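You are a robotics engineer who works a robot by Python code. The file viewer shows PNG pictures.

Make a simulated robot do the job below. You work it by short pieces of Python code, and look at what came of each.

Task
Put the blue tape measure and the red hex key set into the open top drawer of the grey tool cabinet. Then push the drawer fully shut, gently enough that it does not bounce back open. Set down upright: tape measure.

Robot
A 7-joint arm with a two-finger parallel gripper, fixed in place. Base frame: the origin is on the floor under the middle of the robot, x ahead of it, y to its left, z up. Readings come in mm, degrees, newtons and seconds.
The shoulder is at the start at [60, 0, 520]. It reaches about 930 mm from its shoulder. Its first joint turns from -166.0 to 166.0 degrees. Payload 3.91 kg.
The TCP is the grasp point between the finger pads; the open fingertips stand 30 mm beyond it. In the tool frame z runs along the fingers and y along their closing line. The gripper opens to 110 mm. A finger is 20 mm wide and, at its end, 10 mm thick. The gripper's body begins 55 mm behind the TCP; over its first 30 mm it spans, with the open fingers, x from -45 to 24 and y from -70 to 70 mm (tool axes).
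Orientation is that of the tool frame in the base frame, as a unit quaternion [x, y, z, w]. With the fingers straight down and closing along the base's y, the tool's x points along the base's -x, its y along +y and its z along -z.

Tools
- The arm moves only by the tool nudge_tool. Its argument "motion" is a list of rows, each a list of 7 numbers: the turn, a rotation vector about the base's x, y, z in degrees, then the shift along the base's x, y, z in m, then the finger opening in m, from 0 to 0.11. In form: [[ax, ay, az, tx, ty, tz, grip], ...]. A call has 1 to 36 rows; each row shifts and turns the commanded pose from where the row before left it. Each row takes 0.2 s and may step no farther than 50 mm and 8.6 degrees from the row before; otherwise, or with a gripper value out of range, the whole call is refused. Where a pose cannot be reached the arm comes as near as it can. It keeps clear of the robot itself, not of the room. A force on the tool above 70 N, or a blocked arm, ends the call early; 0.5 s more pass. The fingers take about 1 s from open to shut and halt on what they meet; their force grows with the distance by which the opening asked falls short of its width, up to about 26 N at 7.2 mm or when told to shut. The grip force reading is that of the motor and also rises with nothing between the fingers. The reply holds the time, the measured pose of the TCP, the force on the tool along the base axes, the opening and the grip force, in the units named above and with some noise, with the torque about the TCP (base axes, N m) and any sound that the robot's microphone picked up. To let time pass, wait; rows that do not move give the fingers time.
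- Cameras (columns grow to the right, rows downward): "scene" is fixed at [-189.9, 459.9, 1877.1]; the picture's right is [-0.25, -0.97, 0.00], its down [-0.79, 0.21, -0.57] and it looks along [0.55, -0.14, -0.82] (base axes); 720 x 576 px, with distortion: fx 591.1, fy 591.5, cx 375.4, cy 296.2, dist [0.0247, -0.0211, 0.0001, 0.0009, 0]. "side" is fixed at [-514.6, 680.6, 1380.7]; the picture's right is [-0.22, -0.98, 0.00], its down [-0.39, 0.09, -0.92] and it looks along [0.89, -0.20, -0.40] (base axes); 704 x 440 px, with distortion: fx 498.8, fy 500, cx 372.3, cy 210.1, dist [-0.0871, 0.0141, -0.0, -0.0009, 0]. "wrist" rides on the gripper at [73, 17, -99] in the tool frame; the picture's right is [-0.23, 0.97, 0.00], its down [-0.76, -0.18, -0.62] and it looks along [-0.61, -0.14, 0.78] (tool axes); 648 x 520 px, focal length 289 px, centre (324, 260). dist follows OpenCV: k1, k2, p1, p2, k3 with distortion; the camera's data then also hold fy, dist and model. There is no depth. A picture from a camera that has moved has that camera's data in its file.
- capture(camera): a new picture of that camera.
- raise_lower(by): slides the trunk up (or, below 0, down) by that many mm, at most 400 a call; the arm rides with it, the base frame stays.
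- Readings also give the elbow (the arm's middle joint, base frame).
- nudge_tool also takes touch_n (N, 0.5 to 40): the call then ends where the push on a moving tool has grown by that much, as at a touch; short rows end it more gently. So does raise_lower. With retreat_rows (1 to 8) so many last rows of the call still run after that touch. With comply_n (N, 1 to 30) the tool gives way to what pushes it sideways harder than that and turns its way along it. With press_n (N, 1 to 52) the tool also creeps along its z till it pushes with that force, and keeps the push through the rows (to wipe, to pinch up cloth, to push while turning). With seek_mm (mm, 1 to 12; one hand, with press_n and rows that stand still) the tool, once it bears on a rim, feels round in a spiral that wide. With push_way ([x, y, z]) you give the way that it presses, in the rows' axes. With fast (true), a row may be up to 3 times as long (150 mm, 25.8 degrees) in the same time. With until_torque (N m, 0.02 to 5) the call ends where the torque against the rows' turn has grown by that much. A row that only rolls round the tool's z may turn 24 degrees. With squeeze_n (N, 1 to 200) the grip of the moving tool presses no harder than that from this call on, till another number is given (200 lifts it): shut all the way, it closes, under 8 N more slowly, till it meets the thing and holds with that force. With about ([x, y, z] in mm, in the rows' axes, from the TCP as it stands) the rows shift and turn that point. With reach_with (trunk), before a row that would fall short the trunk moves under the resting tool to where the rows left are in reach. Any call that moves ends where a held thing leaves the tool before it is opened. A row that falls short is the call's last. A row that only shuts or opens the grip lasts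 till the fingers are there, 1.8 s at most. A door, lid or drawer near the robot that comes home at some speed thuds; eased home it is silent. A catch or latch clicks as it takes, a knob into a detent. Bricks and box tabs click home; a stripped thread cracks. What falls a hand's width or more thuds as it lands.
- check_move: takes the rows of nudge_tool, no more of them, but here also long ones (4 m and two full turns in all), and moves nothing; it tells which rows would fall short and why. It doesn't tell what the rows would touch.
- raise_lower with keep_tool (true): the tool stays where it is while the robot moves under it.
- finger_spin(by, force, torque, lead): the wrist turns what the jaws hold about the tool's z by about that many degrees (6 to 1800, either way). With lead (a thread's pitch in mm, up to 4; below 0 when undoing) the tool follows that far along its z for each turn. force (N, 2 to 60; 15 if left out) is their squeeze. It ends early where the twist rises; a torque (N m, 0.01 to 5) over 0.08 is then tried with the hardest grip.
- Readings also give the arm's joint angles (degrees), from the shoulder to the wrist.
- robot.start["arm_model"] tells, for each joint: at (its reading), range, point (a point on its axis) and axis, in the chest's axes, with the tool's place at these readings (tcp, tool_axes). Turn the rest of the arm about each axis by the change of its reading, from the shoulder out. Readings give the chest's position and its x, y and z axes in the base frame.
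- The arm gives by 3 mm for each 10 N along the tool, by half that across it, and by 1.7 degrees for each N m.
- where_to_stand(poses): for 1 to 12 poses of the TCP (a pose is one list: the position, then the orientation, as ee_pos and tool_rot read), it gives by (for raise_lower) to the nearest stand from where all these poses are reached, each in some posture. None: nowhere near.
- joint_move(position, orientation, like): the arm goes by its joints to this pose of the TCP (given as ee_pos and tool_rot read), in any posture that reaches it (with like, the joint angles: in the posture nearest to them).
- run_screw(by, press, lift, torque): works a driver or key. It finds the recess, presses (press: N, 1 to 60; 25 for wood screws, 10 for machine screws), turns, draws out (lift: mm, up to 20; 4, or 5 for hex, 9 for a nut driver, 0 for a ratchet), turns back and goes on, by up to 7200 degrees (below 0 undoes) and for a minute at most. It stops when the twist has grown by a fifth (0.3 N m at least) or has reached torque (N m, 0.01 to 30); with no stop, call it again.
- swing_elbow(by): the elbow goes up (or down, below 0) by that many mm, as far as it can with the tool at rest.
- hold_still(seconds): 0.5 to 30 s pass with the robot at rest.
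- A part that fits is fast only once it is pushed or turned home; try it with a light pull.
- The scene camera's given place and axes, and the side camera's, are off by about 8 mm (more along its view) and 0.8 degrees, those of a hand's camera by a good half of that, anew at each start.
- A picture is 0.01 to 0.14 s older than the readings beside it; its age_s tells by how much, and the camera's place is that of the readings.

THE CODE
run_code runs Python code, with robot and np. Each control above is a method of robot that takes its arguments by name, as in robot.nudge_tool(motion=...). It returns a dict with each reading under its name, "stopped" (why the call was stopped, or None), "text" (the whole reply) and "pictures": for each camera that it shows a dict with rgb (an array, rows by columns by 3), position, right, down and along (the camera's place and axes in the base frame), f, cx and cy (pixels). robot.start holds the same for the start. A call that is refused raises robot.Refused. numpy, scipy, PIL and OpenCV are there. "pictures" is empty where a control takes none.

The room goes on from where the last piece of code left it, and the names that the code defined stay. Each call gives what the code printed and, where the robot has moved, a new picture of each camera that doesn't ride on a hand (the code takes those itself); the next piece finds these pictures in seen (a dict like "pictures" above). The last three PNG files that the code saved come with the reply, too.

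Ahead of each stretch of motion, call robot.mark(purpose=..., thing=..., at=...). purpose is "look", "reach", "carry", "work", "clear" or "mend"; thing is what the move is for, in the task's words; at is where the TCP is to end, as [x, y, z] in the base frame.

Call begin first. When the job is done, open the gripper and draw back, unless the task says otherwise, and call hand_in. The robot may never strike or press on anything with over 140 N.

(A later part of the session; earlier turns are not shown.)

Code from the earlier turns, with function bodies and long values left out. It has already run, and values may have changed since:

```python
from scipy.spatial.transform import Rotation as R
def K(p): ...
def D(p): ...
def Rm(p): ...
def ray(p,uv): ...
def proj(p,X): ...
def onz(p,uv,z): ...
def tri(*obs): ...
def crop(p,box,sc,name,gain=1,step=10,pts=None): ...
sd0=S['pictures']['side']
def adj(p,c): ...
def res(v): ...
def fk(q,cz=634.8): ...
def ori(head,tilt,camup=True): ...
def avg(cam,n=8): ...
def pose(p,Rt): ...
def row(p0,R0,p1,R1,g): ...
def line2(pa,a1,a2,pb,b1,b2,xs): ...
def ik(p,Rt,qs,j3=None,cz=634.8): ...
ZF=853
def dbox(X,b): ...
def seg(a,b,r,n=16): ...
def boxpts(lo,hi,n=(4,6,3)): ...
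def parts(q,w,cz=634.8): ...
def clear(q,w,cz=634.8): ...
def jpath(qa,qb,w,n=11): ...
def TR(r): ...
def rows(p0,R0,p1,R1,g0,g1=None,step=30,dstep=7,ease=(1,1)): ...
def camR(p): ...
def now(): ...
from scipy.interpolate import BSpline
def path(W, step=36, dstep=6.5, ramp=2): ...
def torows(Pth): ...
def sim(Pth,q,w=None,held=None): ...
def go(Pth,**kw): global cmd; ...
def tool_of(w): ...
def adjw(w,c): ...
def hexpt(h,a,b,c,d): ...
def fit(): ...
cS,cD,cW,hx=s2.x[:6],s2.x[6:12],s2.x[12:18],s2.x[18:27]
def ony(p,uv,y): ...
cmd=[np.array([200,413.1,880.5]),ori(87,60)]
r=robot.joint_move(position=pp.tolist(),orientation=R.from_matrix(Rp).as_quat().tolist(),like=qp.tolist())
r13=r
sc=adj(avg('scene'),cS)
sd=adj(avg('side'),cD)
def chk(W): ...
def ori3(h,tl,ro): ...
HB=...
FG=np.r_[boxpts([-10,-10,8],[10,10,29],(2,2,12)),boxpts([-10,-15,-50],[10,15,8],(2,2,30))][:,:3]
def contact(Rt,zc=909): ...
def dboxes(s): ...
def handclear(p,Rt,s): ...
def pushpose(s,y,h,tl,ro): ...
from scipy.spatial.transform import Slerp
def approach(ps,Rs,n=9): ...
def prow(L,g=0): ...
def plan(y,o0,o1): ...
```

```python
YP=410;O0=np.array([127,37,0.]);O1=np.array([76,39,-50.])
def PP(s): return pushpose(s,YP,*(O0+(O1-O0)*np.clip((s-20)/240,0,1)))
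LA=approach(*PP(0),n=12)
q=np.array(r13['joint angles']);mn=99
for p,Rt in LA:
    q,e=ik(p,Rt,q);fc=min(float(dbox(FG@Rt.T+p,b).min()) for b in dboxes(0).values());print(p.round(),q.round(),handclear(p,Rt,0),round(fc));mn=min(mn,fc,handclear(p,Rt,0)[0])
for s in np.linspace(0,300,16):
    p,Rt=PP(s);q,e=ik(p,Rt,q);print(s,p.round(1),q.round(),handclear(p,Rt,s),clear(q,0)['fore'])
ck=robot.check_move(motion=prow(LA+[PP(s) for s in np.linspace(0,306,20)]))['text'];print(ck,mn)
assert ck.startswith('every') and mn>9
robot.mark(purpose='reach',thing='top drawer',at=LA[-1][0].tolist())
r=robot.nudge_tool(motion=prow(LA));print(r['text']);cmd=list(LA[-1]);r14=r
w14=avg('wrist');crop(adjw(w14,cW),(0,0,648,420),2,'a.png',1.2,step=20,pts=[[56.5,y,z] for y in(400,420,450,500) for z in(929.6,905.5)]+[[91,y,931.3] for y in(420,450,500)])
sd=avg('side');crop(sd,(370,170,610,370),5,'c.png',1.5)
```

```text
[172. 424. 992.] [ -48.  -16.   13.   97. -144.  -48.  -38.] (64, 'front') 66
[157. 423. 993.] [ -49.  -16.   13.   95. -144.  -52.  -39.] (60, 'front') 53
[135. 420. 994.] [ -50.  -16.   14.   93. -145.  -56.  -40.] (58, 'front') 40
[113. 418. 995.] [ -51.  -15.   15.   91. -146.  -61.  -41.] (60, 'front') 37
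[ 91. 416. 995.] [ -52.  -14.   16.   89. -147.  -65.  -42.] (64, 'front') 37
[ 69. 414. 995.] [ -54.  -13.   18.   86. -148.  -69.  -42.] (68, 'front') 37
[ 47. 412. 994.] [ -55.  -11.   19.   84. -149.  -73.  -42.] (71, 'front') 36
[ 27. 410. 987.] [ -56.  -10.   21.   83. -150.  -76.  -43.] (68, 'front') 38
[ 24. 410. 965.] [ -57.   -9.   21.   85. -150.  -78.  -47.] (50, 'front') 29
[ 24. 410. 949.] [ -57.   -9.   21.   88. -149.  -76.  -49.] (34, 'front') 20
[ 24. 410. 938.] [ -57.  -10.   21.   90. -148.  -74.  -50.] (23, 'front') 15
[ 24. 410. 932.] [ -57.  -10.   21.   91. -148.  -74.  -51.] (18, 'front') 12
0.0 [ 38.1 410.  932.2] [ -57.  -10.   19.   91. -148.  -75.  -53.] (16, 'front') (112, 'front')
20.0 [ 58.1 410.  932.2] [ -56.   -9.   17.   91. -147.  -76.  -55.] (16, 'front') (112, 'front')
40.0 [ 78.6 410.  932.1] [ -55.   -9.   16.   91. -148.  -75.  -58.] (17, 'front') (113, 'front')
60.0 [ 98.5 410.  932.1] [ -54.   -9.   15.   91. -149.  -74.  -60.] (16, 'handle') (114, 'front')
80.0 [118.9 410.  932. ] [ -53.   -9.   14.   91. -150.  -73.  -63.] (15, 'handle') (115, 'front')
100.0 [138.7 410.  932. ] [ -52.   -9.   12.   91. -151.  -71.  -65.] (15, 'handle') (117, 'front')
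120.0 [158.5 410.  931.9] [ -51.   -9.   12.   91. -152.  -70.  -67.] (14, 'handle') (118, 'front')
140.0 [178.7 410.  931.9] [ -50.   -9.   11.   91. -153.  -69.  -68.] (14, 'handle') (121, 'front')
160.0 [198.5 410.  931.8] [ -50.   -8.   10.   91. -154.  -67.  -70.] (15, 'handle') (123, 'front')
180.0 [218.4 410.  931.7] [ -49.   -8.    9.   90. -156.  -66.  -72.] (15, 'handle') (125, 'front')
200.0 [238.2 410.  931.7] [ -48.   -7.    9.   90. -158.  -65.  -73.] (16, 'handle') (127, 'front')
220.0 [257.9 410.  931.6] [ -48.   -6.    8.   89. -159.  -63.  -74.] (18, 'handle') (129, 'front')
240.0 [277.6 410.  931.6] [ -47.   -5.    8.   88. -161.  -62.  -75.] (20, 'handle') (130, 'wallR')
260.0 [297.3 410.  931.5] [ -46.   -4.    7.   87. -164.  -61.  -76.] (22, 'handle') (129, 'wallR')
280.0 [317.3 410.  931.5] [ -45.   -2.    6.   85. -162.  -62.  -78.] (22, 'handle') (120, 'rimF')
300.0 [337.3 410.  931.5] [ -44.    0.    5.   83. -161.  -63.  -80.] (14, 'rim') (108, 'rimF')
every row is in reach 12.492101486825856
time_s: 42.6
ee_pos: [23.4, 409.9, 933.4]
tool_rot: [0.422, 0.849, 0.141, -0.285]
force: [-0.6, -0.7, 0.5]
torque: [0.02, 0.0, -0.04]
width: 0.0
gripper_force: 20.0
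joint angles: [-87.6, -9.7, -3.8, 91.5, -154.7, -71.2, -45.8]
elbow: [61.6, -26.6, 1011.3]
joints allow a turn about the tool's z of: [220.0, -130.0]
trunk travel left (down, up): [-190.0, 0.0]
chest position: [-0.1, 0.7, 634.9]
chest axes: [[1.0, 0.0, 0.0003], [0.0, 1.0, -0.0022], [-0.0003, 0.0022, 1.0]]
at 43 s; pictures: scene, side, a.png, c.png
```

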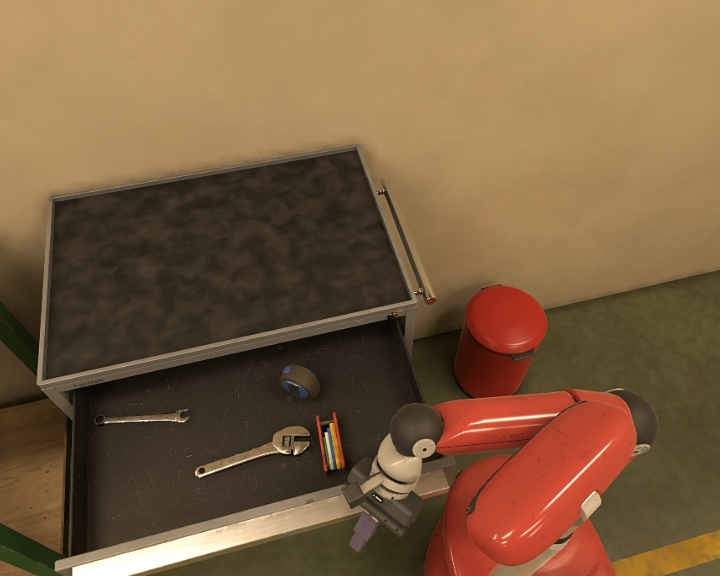

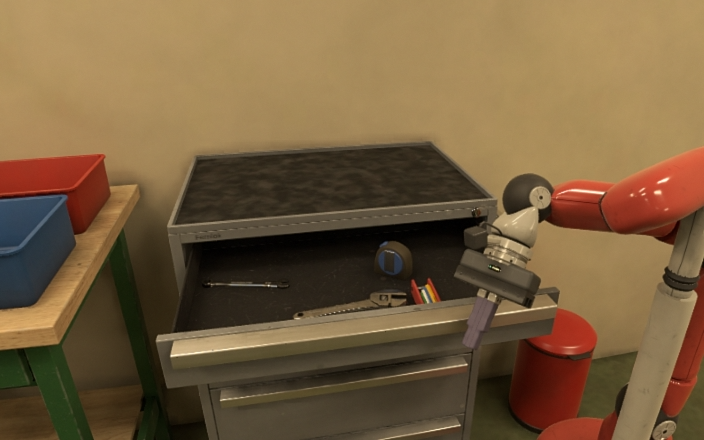

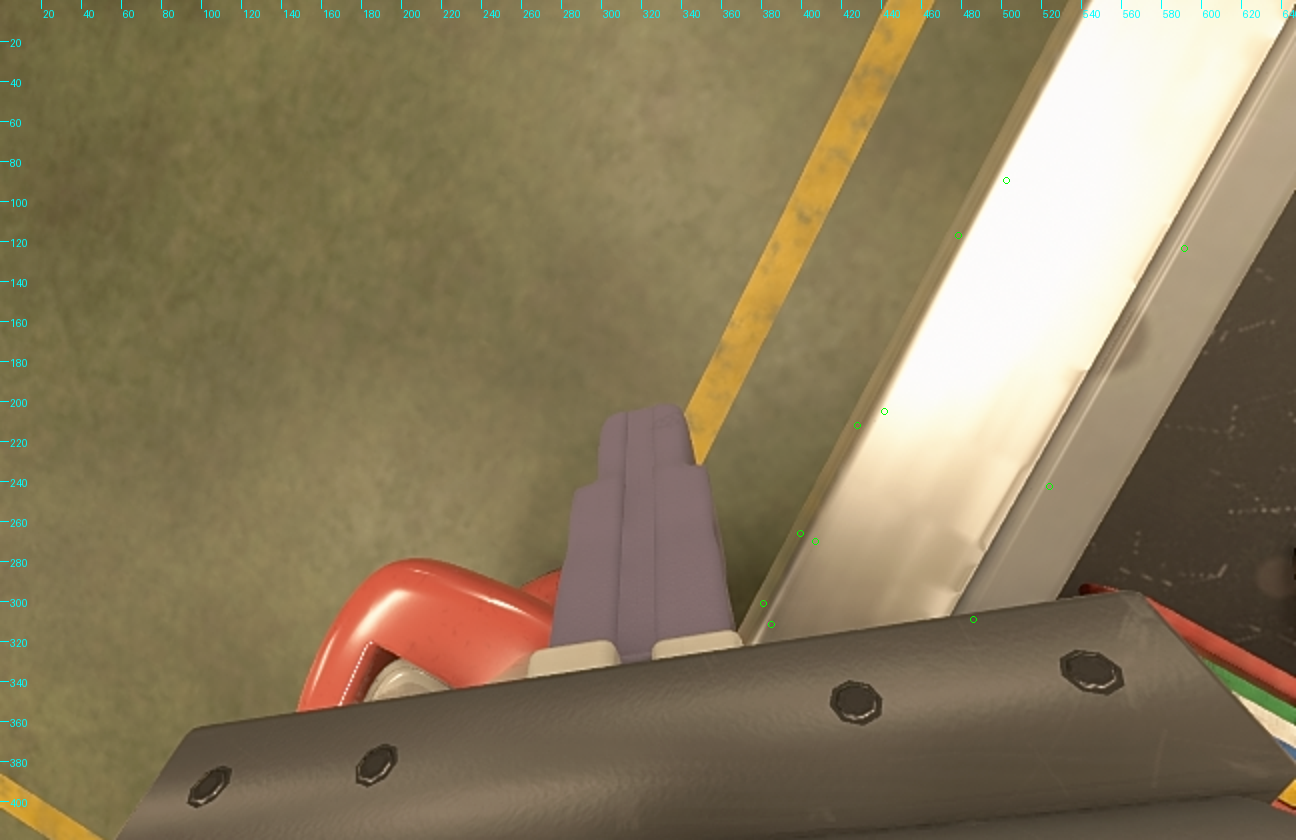

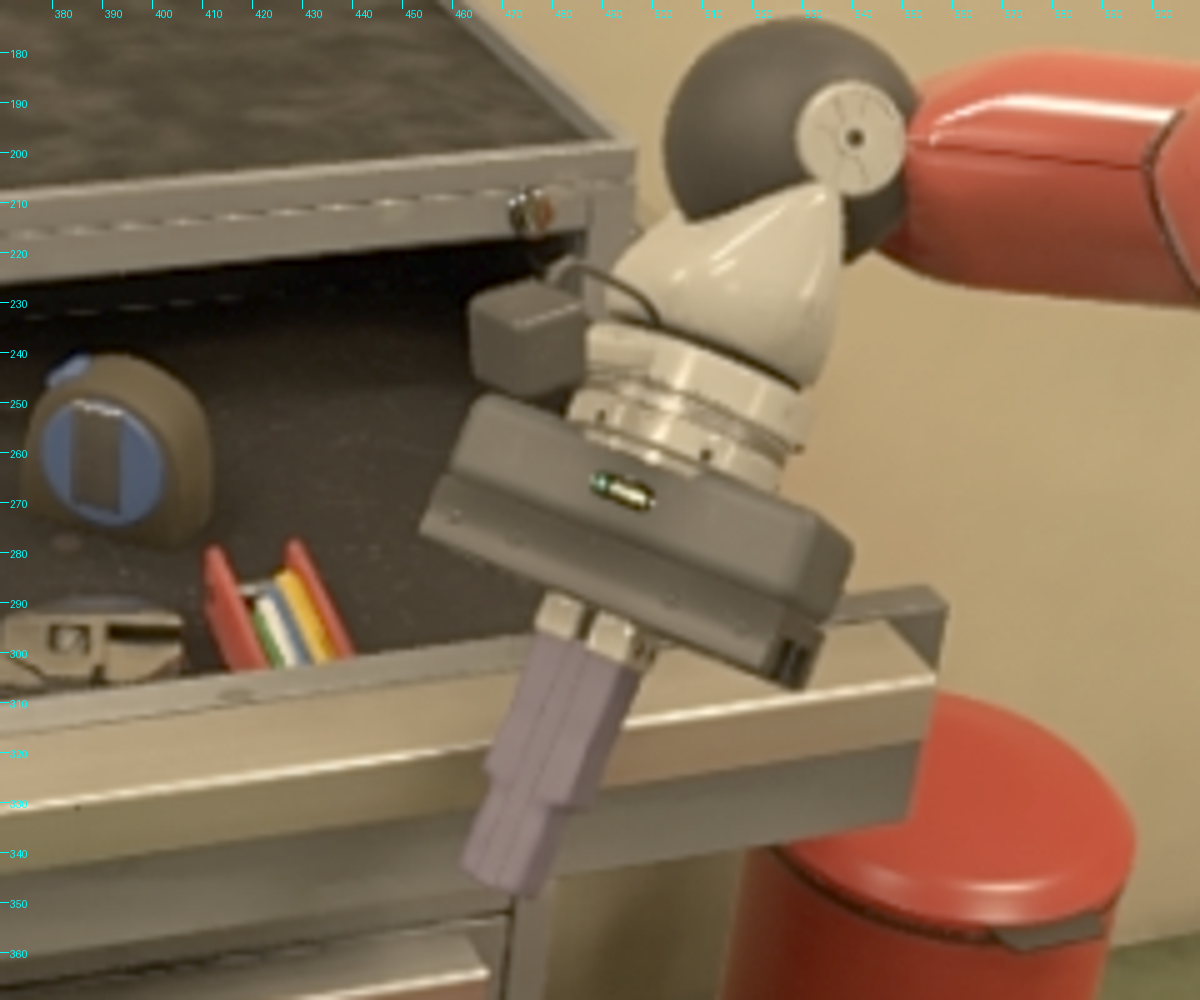

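```python
ck=robot.check_move(motion=prow([PP(s) for s in np.linspace(0,306,30)]))['text'];print(ck)
assert ck.startswith('every')
robot.mark(purpose='work',thing='top drawer',at=PP(297)[0].round().tolist())
L=[PP(s) for s in np.arange(-10,96,5.)]
r=robot.nudge_tool(motion=prow(L),touch_n=25);print(r['text']);r15=r
cmd=list(L[-1]) if r['stopped'] is None else list(TR(r));print(cmd[0])
w15=avg('wrist');crop(adjw(w15,cW),(0,0,648,420),2,'a.png',1.2,step=20,pts=[[56.5+95,y,z] for y in(400,420,450,500) for z in(929.6,905.5)]+[[91+95,y,931.3] for y in(420,450,500)])
sd=avg('side');crop(sd,(330,160,570,340),5,'c.png',1.9)
```

```text
every row is in reach
time_s: 47.5
ee_pos: [132.3, 409.0, 932.9]
tool_rot: [0.425, 0.846, 0.214, -0.24]
force: [-5.1, 0.1, -0.3]
torque: [0.02, 0.04, 0.02]
width: 0.0
gripper_force: 20.0
joint angles: [-84.5, -9.5, -13.7, 91.2, -157.0, -69.8, -58.8]
elbow: [65.3, -23.7, 1009.8]
joints allow a turn about the tool's z of: [230.0, -110.0]
trunk travel left (down, up): [-190.0, 0.0]
chest position: [-0.4, 0.6, 635.0]
chest axes: [[1.0, 0.0, 0.0008], [0.0, 1.0, -0.0021], [-0.0008, 0.0021, 1.0]]
[133.71475251 410.         931.96867691]
at 48 s; pictures: scene, side, a.png, c.png
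```

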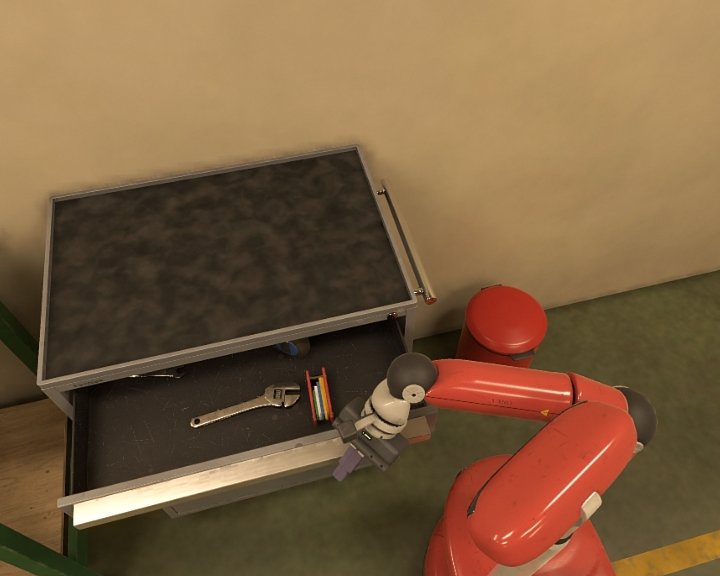

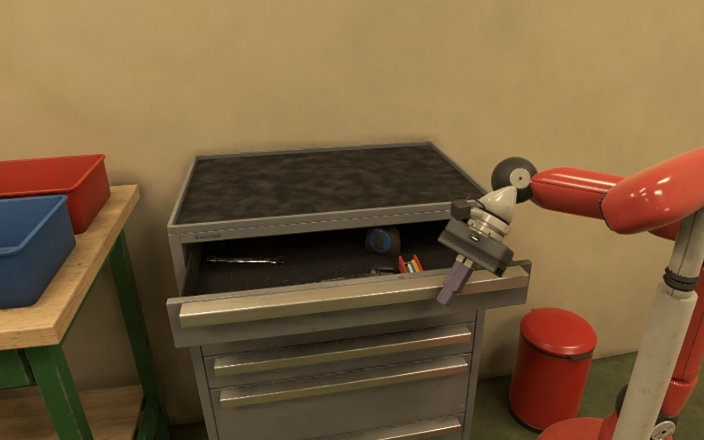

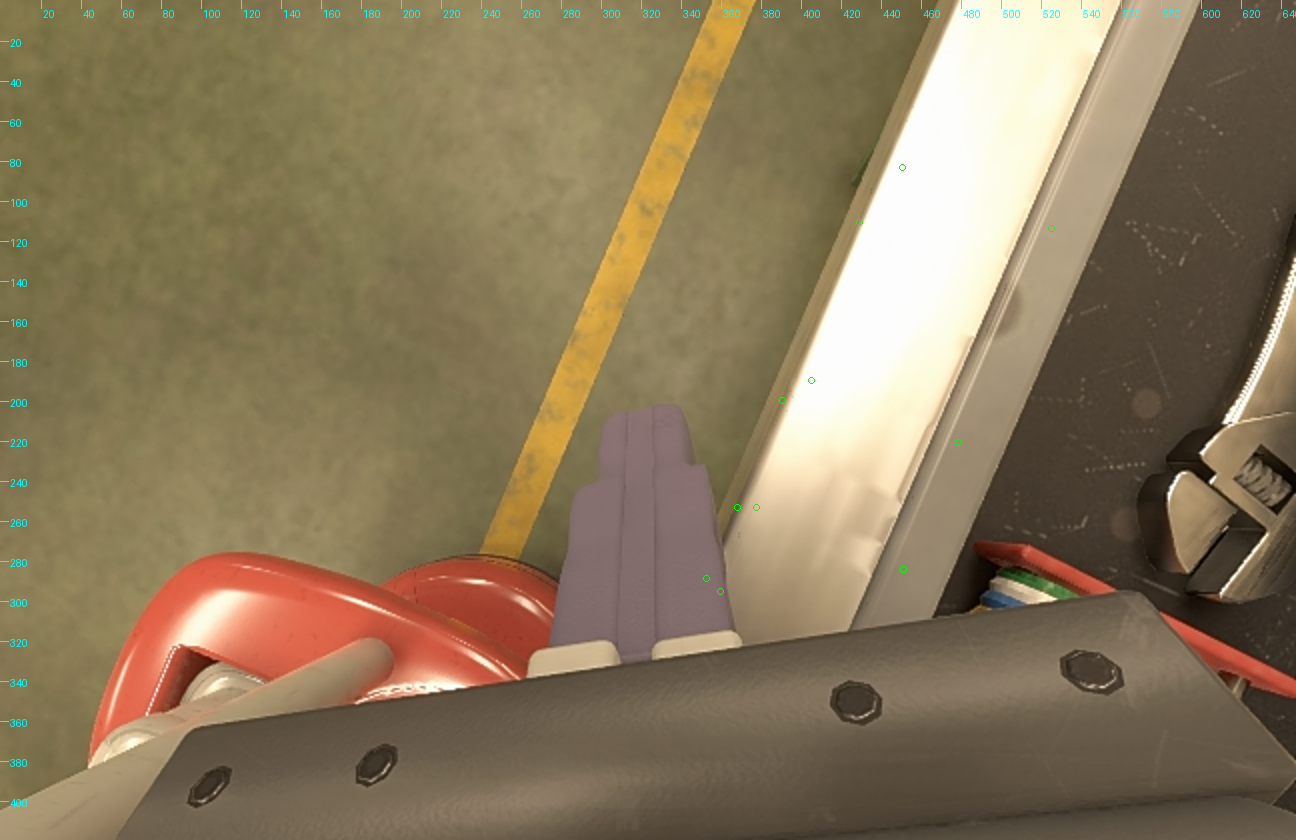

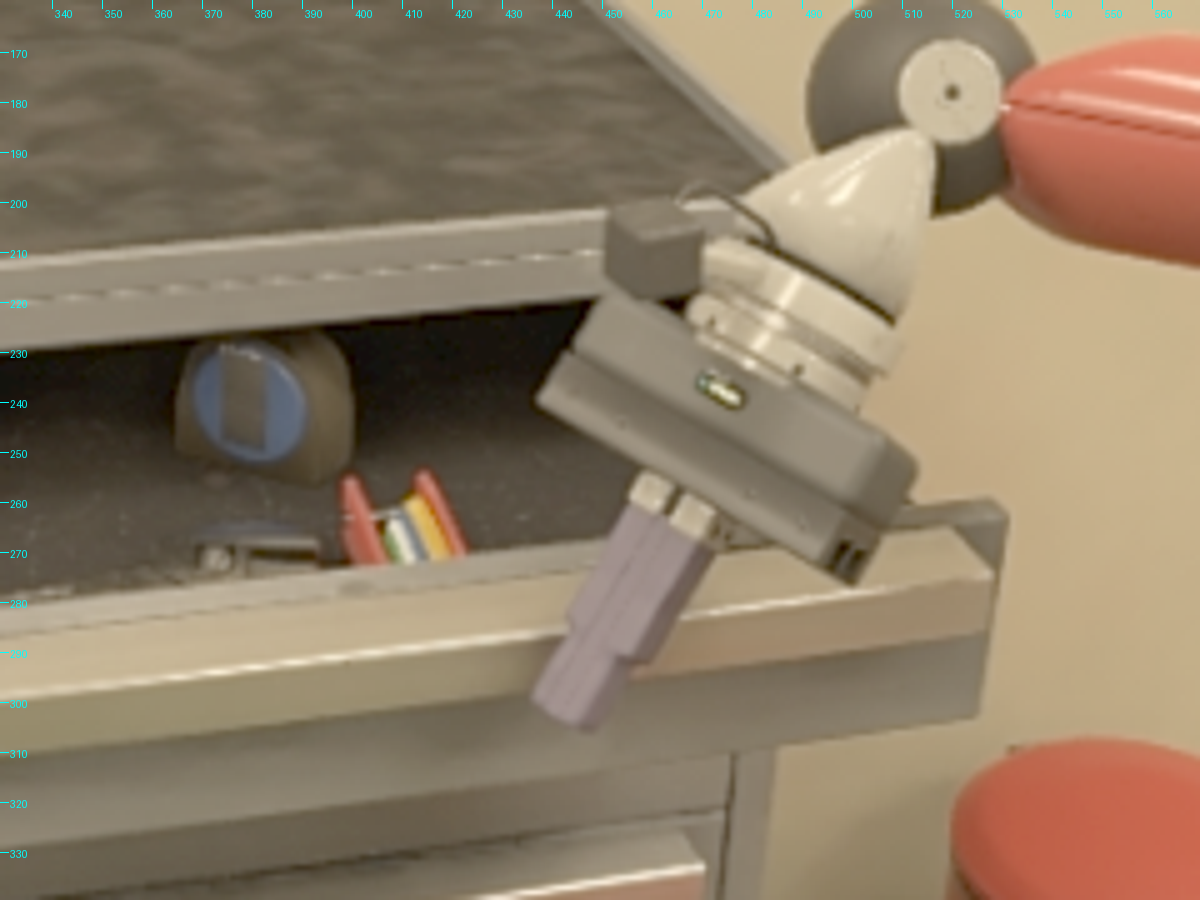

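```python
ss=95+np.cumsum([3,6]+[9]*17+[6,4])
L=[PP(s) for s in ss];print(ss[-1])
r=robot.nudge_tool(motion=prow(L));print(r['text'])
assert r['stopped'] is None and abs(r['force'][0])<15
cmd=list(L[-1])
L=[PP(s) for s in np.arange(ss[-1]+3,310,3.)]
r=robot.nudge_tool(motion=prow(L),touch_n=20);print(r['text']);r16=r
cmd=list(L[-1]) if r['stopped'] is None else list(TR(r));print(cmd[0])
w16=avg('wrist');crop(adjw(w16,cW),(0,0,648,420),2,'a.png',1.2,step=20)
sd=avg('side');crop(sd,(150,170,530,400),3,'c.png',1.5)
sc=avg('scene');crop(sc,(20,270,450,450),3,'b.png',1.5)
```

```text
267
time_s: 52.1
ee_pos: [302.7, 411.5, 931.1]
tool_rot: [0.426, 0.842, 0.321, -0.078]
force: [-4.4, -0.6, -4.7]
torque: [-0.1, 0.21, 0.08]
width: 0.0
gripper_force: 20.6
joint angles: [-52.9, -3.1, 0.1, 86.0, -163.2, -62.0, -76.6]
elbow: [69.7, 15.6, 1012.4]
joints allow a turn about the tool's z of: [250.0, -90.0]
trunk travel left (down, up): [-190.0, 0.0]
chest position: [0.1, 1.0, 635.4]
chest axes: [[1.0, -0.0001, 0.0], [0.0001, 1.0, -0.0026], [0.0, 0.0026, 1.0]]
time_s: 55.1
ee_pos: [336.4, 409.6, 933.2]
tool_rot: [0.424, 0.844, 0.319, -0.082]
force: [-18.8, -7.3, -2.9]
torque: [-0.11, 0.49, 0.2]
width: 0.0
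gripper_force: 20.0
joint angles: [-50.2, 0.6, -2.0, 81.7, -159.9, -64.4, -81.7]
elbow: [87.8, 32.2, 1009.8]
joints allow a turn about the tool's z of: [250.0, -90.0]
trunk travel left (down, up): [-190.0, 0.0]
chest position: [-2.6, 0.4, 634.4]
chest axes: [[1.0, 0.0007, 0.002], [-0.0007, 1.0, -0.0018], [-0.002, 0.0018, 1.0]]
heard: click
[346.34187311 410.         931.53723288]
at 55 s; pictures: scene, side, a.png, c.png, b.png
```

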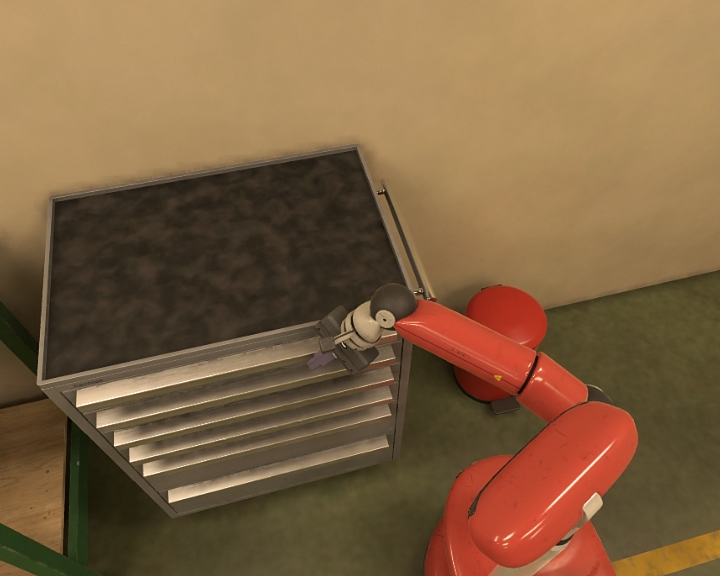

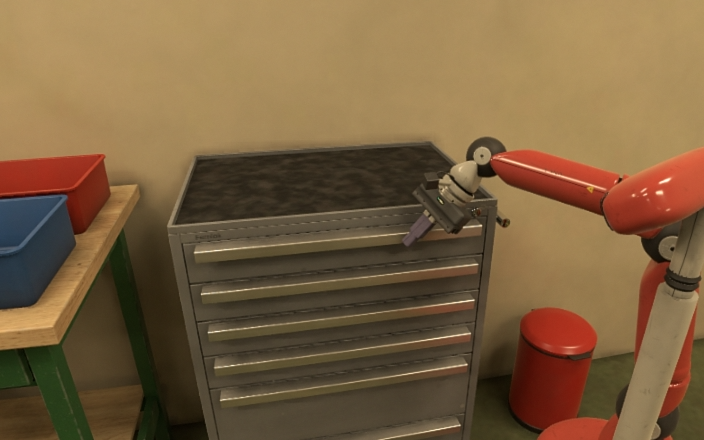

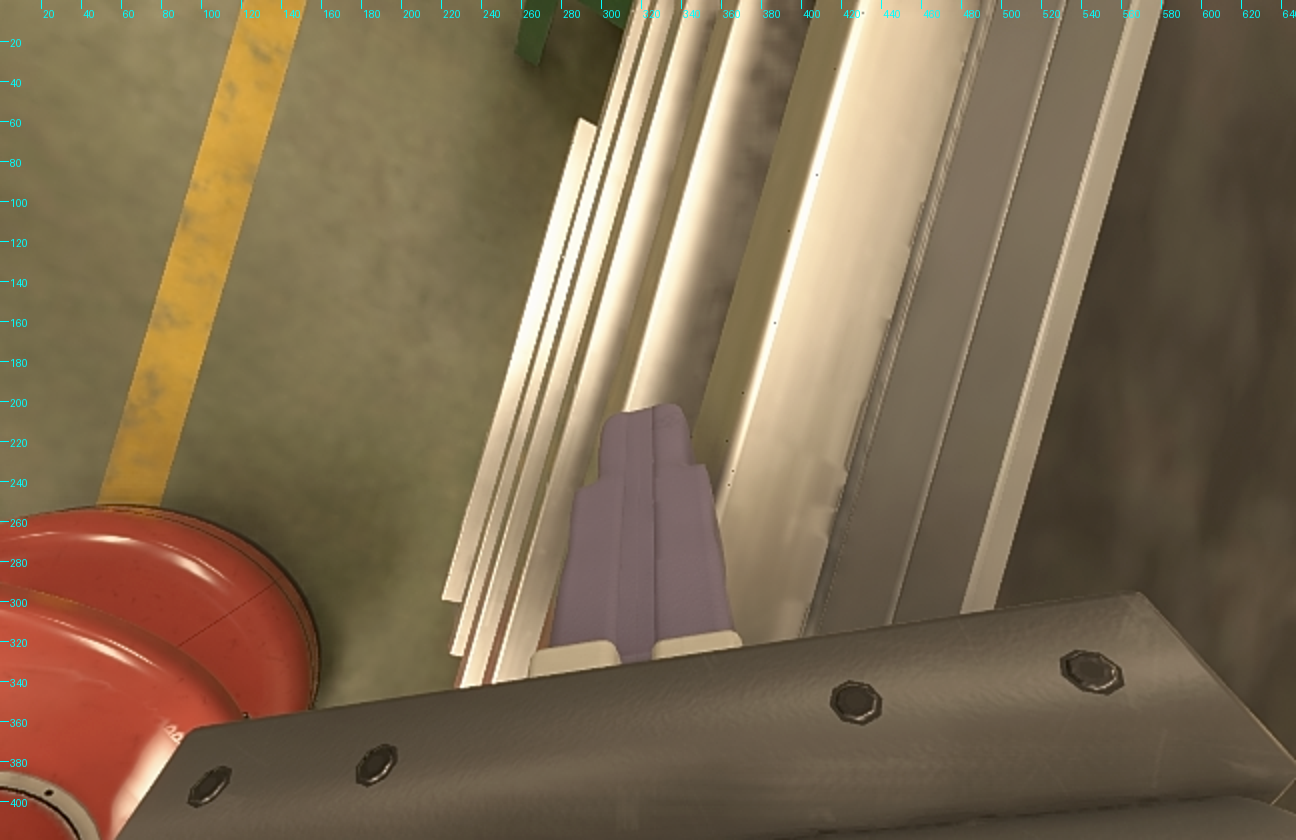

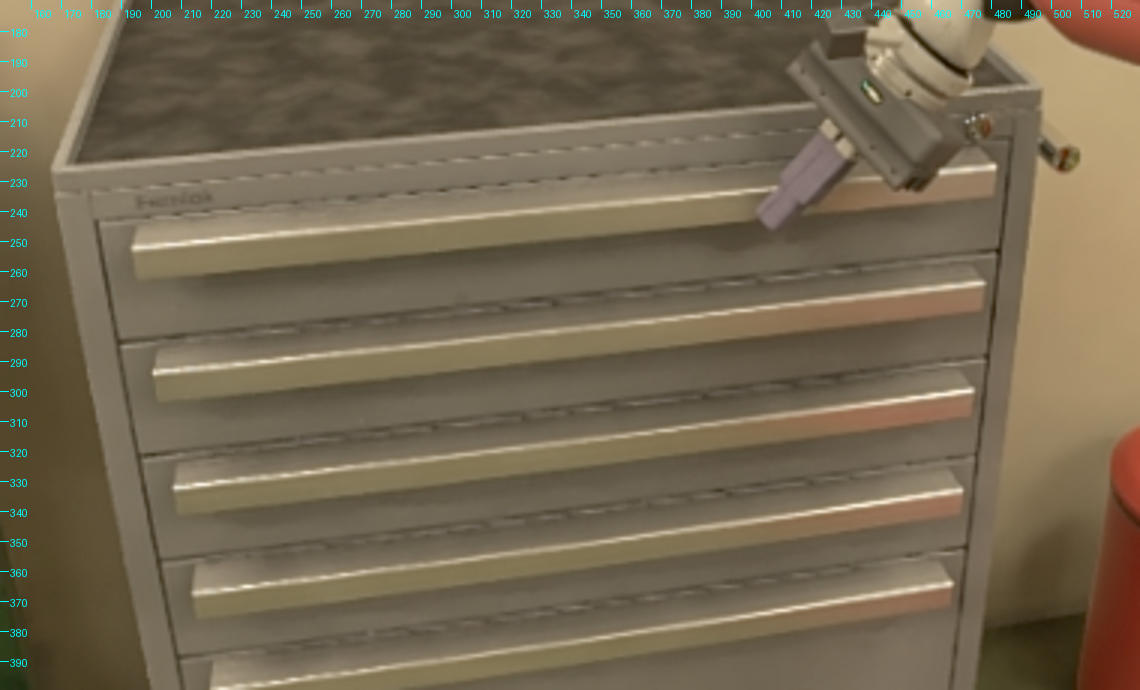

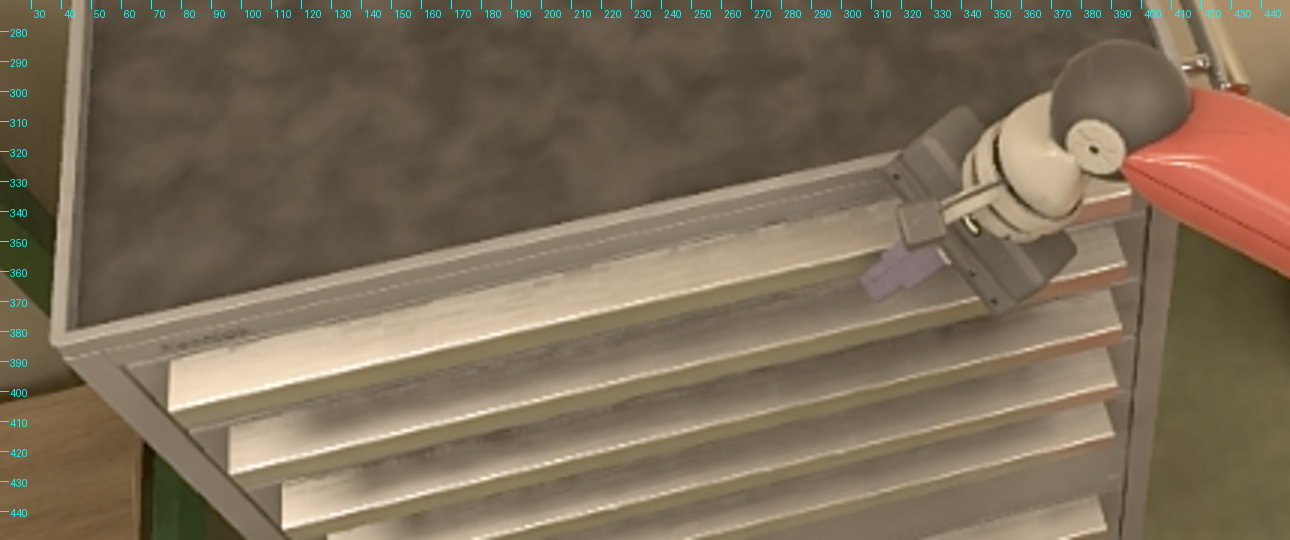

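```python
m=[[0,0,0,-.006,0,0,0],[0,0,0,-.012,0,0,0],[0,0,0,-.02,-.004,.005,0],[0,0,0,-.025,-.01,.012,.03],[0,0,0,-.025,-.012,.014,.06],[0,0,0,-.022,-.012,.012,.09],[0,0,0,-.014,-.008,.007,.11],[0,0,0,-.006,-.004,.003,.11]]
ck=robot.check_move(motion=m)['text'];print(ck);assert ck.startswith('every')
robot.mark(purpose='clear',thing='top drawer',at=(cmd[0]+np.sum(m,0)[3:6]*1000).round().tolist())
r=robot.nudge_tool(motion=m);print(r['text'])
sd=adj(avg('side'),cD);sc=adj(avg('scene'),cS)
crop(sd,(150,170,530,400),3,'c.png',1.5)
crop(sc,(30,360,150,470),9,'b.png',1.5)
crop(sd,(160,215,260,345),8,'a.png',1.5)
print(tri((sc,(75.3,407)),(sd,(193.5,251.7))),tri((sc,(96,427.3)),(sd,(200.5,293.7))),tri((sc,(113.3,445.7)),(sd,(207.3,332.3))))
```

```text
every row is in reach
time_s: 57.2
ee_pos: [216.2, 360.2, 987.4]
tool_rot: [0.428, 0.839, 0.327, -0.073]
force: [0.1, -0.2, 0.2]
torque: [0.02, -0.01, 0.02]
width: 110.3
gripper_force: 0.0
joint angles: [-43.8, -14.6, 12.4, 86.8, -164.2, -70.2, -69.5]
elbow: [15.7, -35.9, 1004.6]
joints allow a turn about the tool's z of: [110.0, -100.0]
trunk travel left (down, up): [-190.0, 0.0]
chest position: [0.1, 1.5, 634.6]
chest axes: [[1.0, 0.0, 0.0002], [0.0, 1.0, -0.0019], [-0.0002, 0.0019, 1.0]]
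(array([352.8, 837. , 930.3]), [0.4, 0.4]) (array([355.9, 837.7, 834.8]), [0.1, 0.1]) (array([356.7, 838.3, 740.5]), [0.6, 0.6])
at 57 s; pictures: scene, side, c.png, b.png, a.png
```

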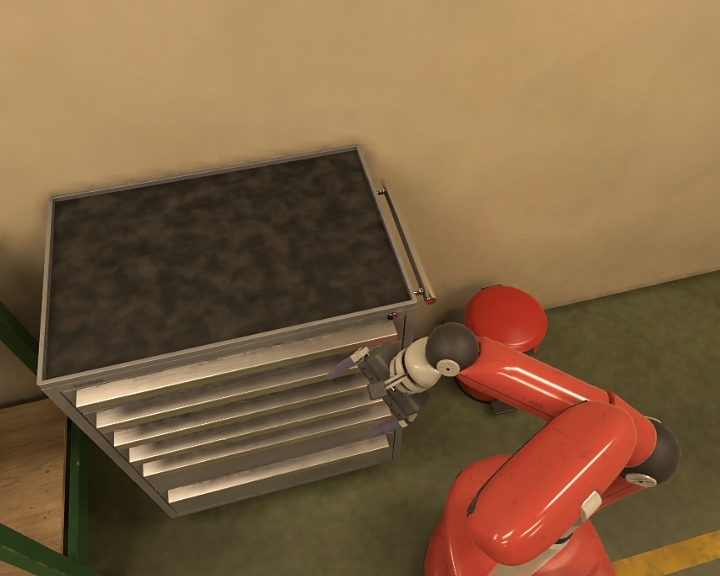

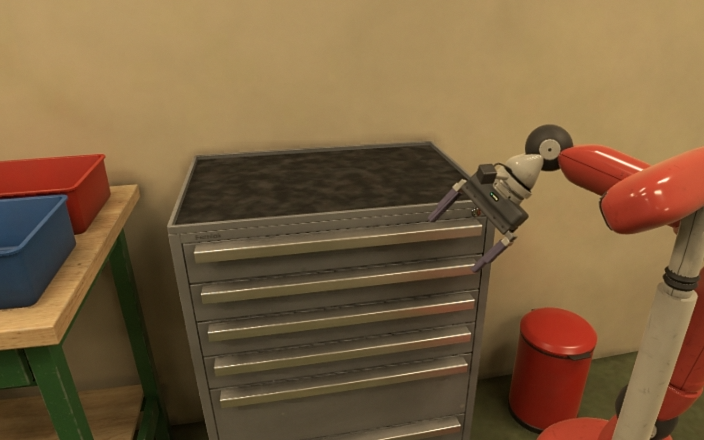

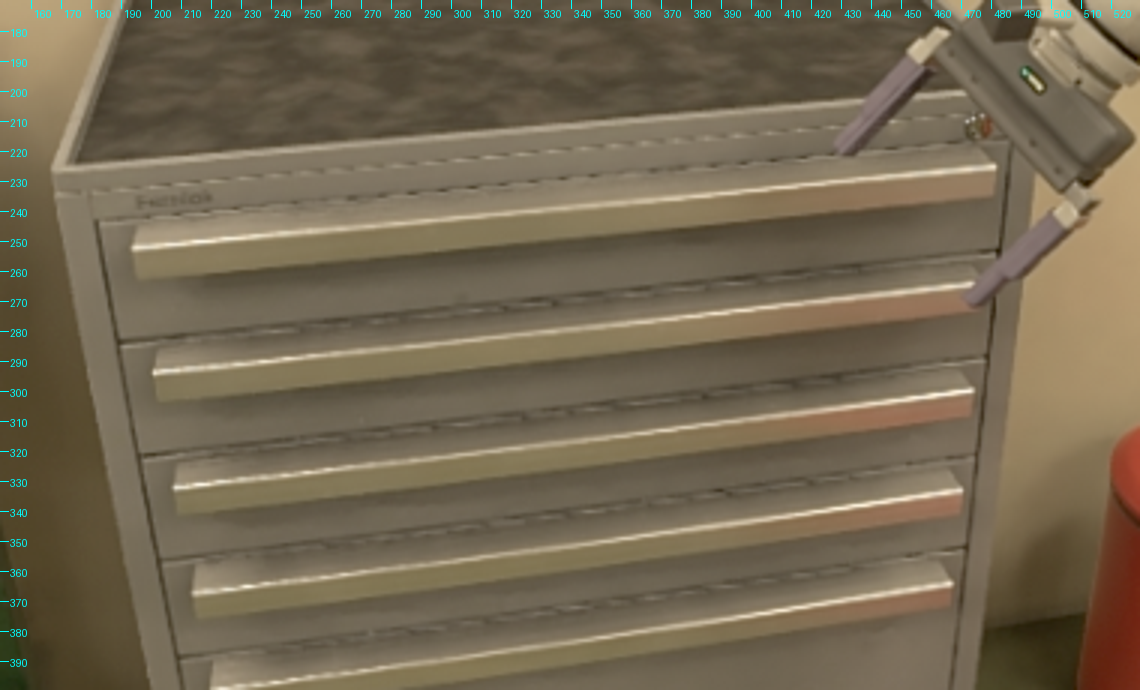

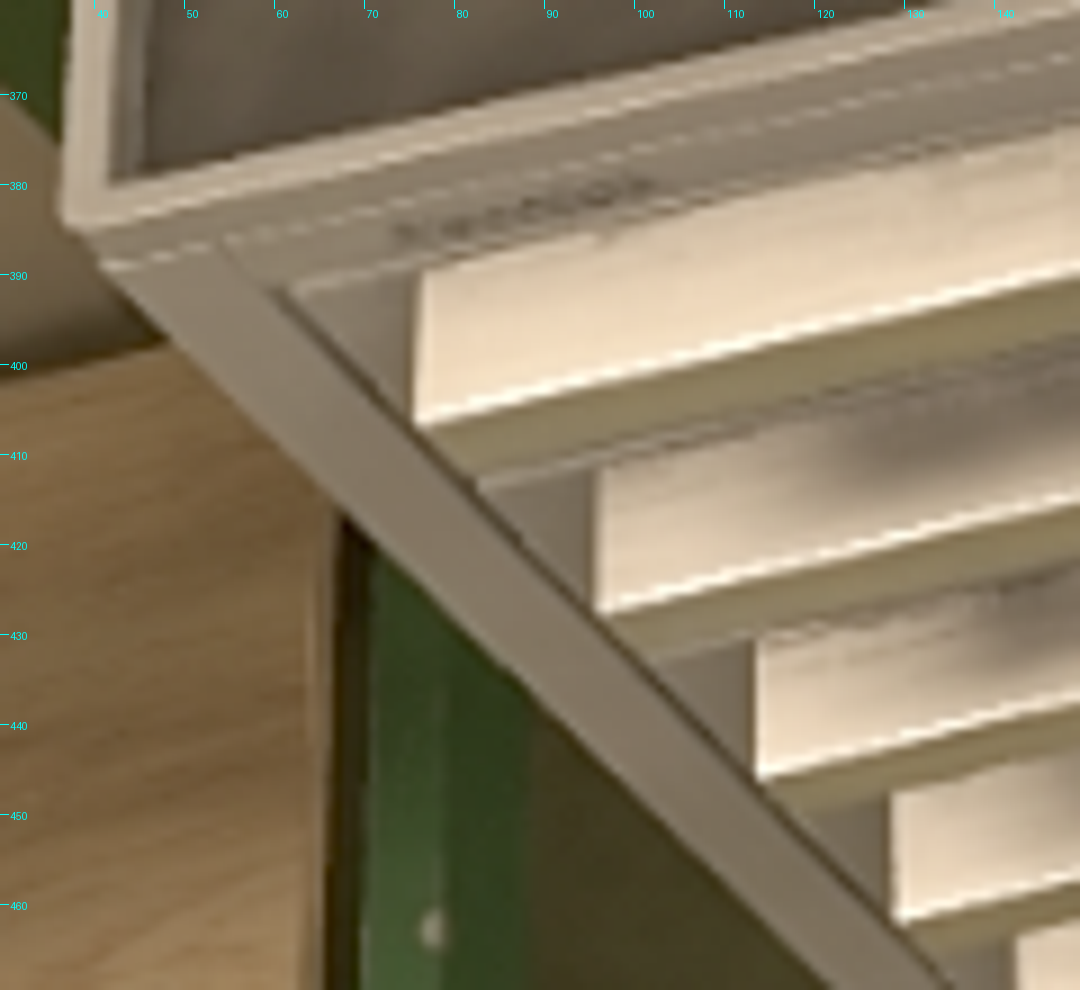

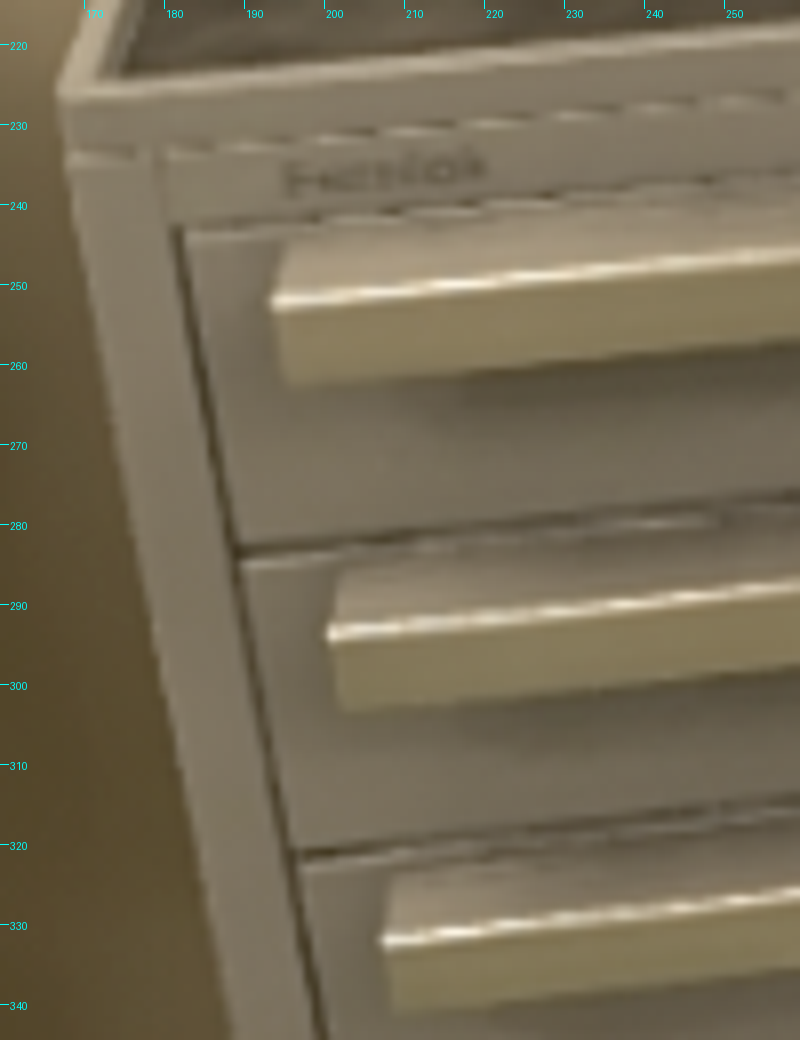

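Request:
hand_in()

```text
Handed in.
```

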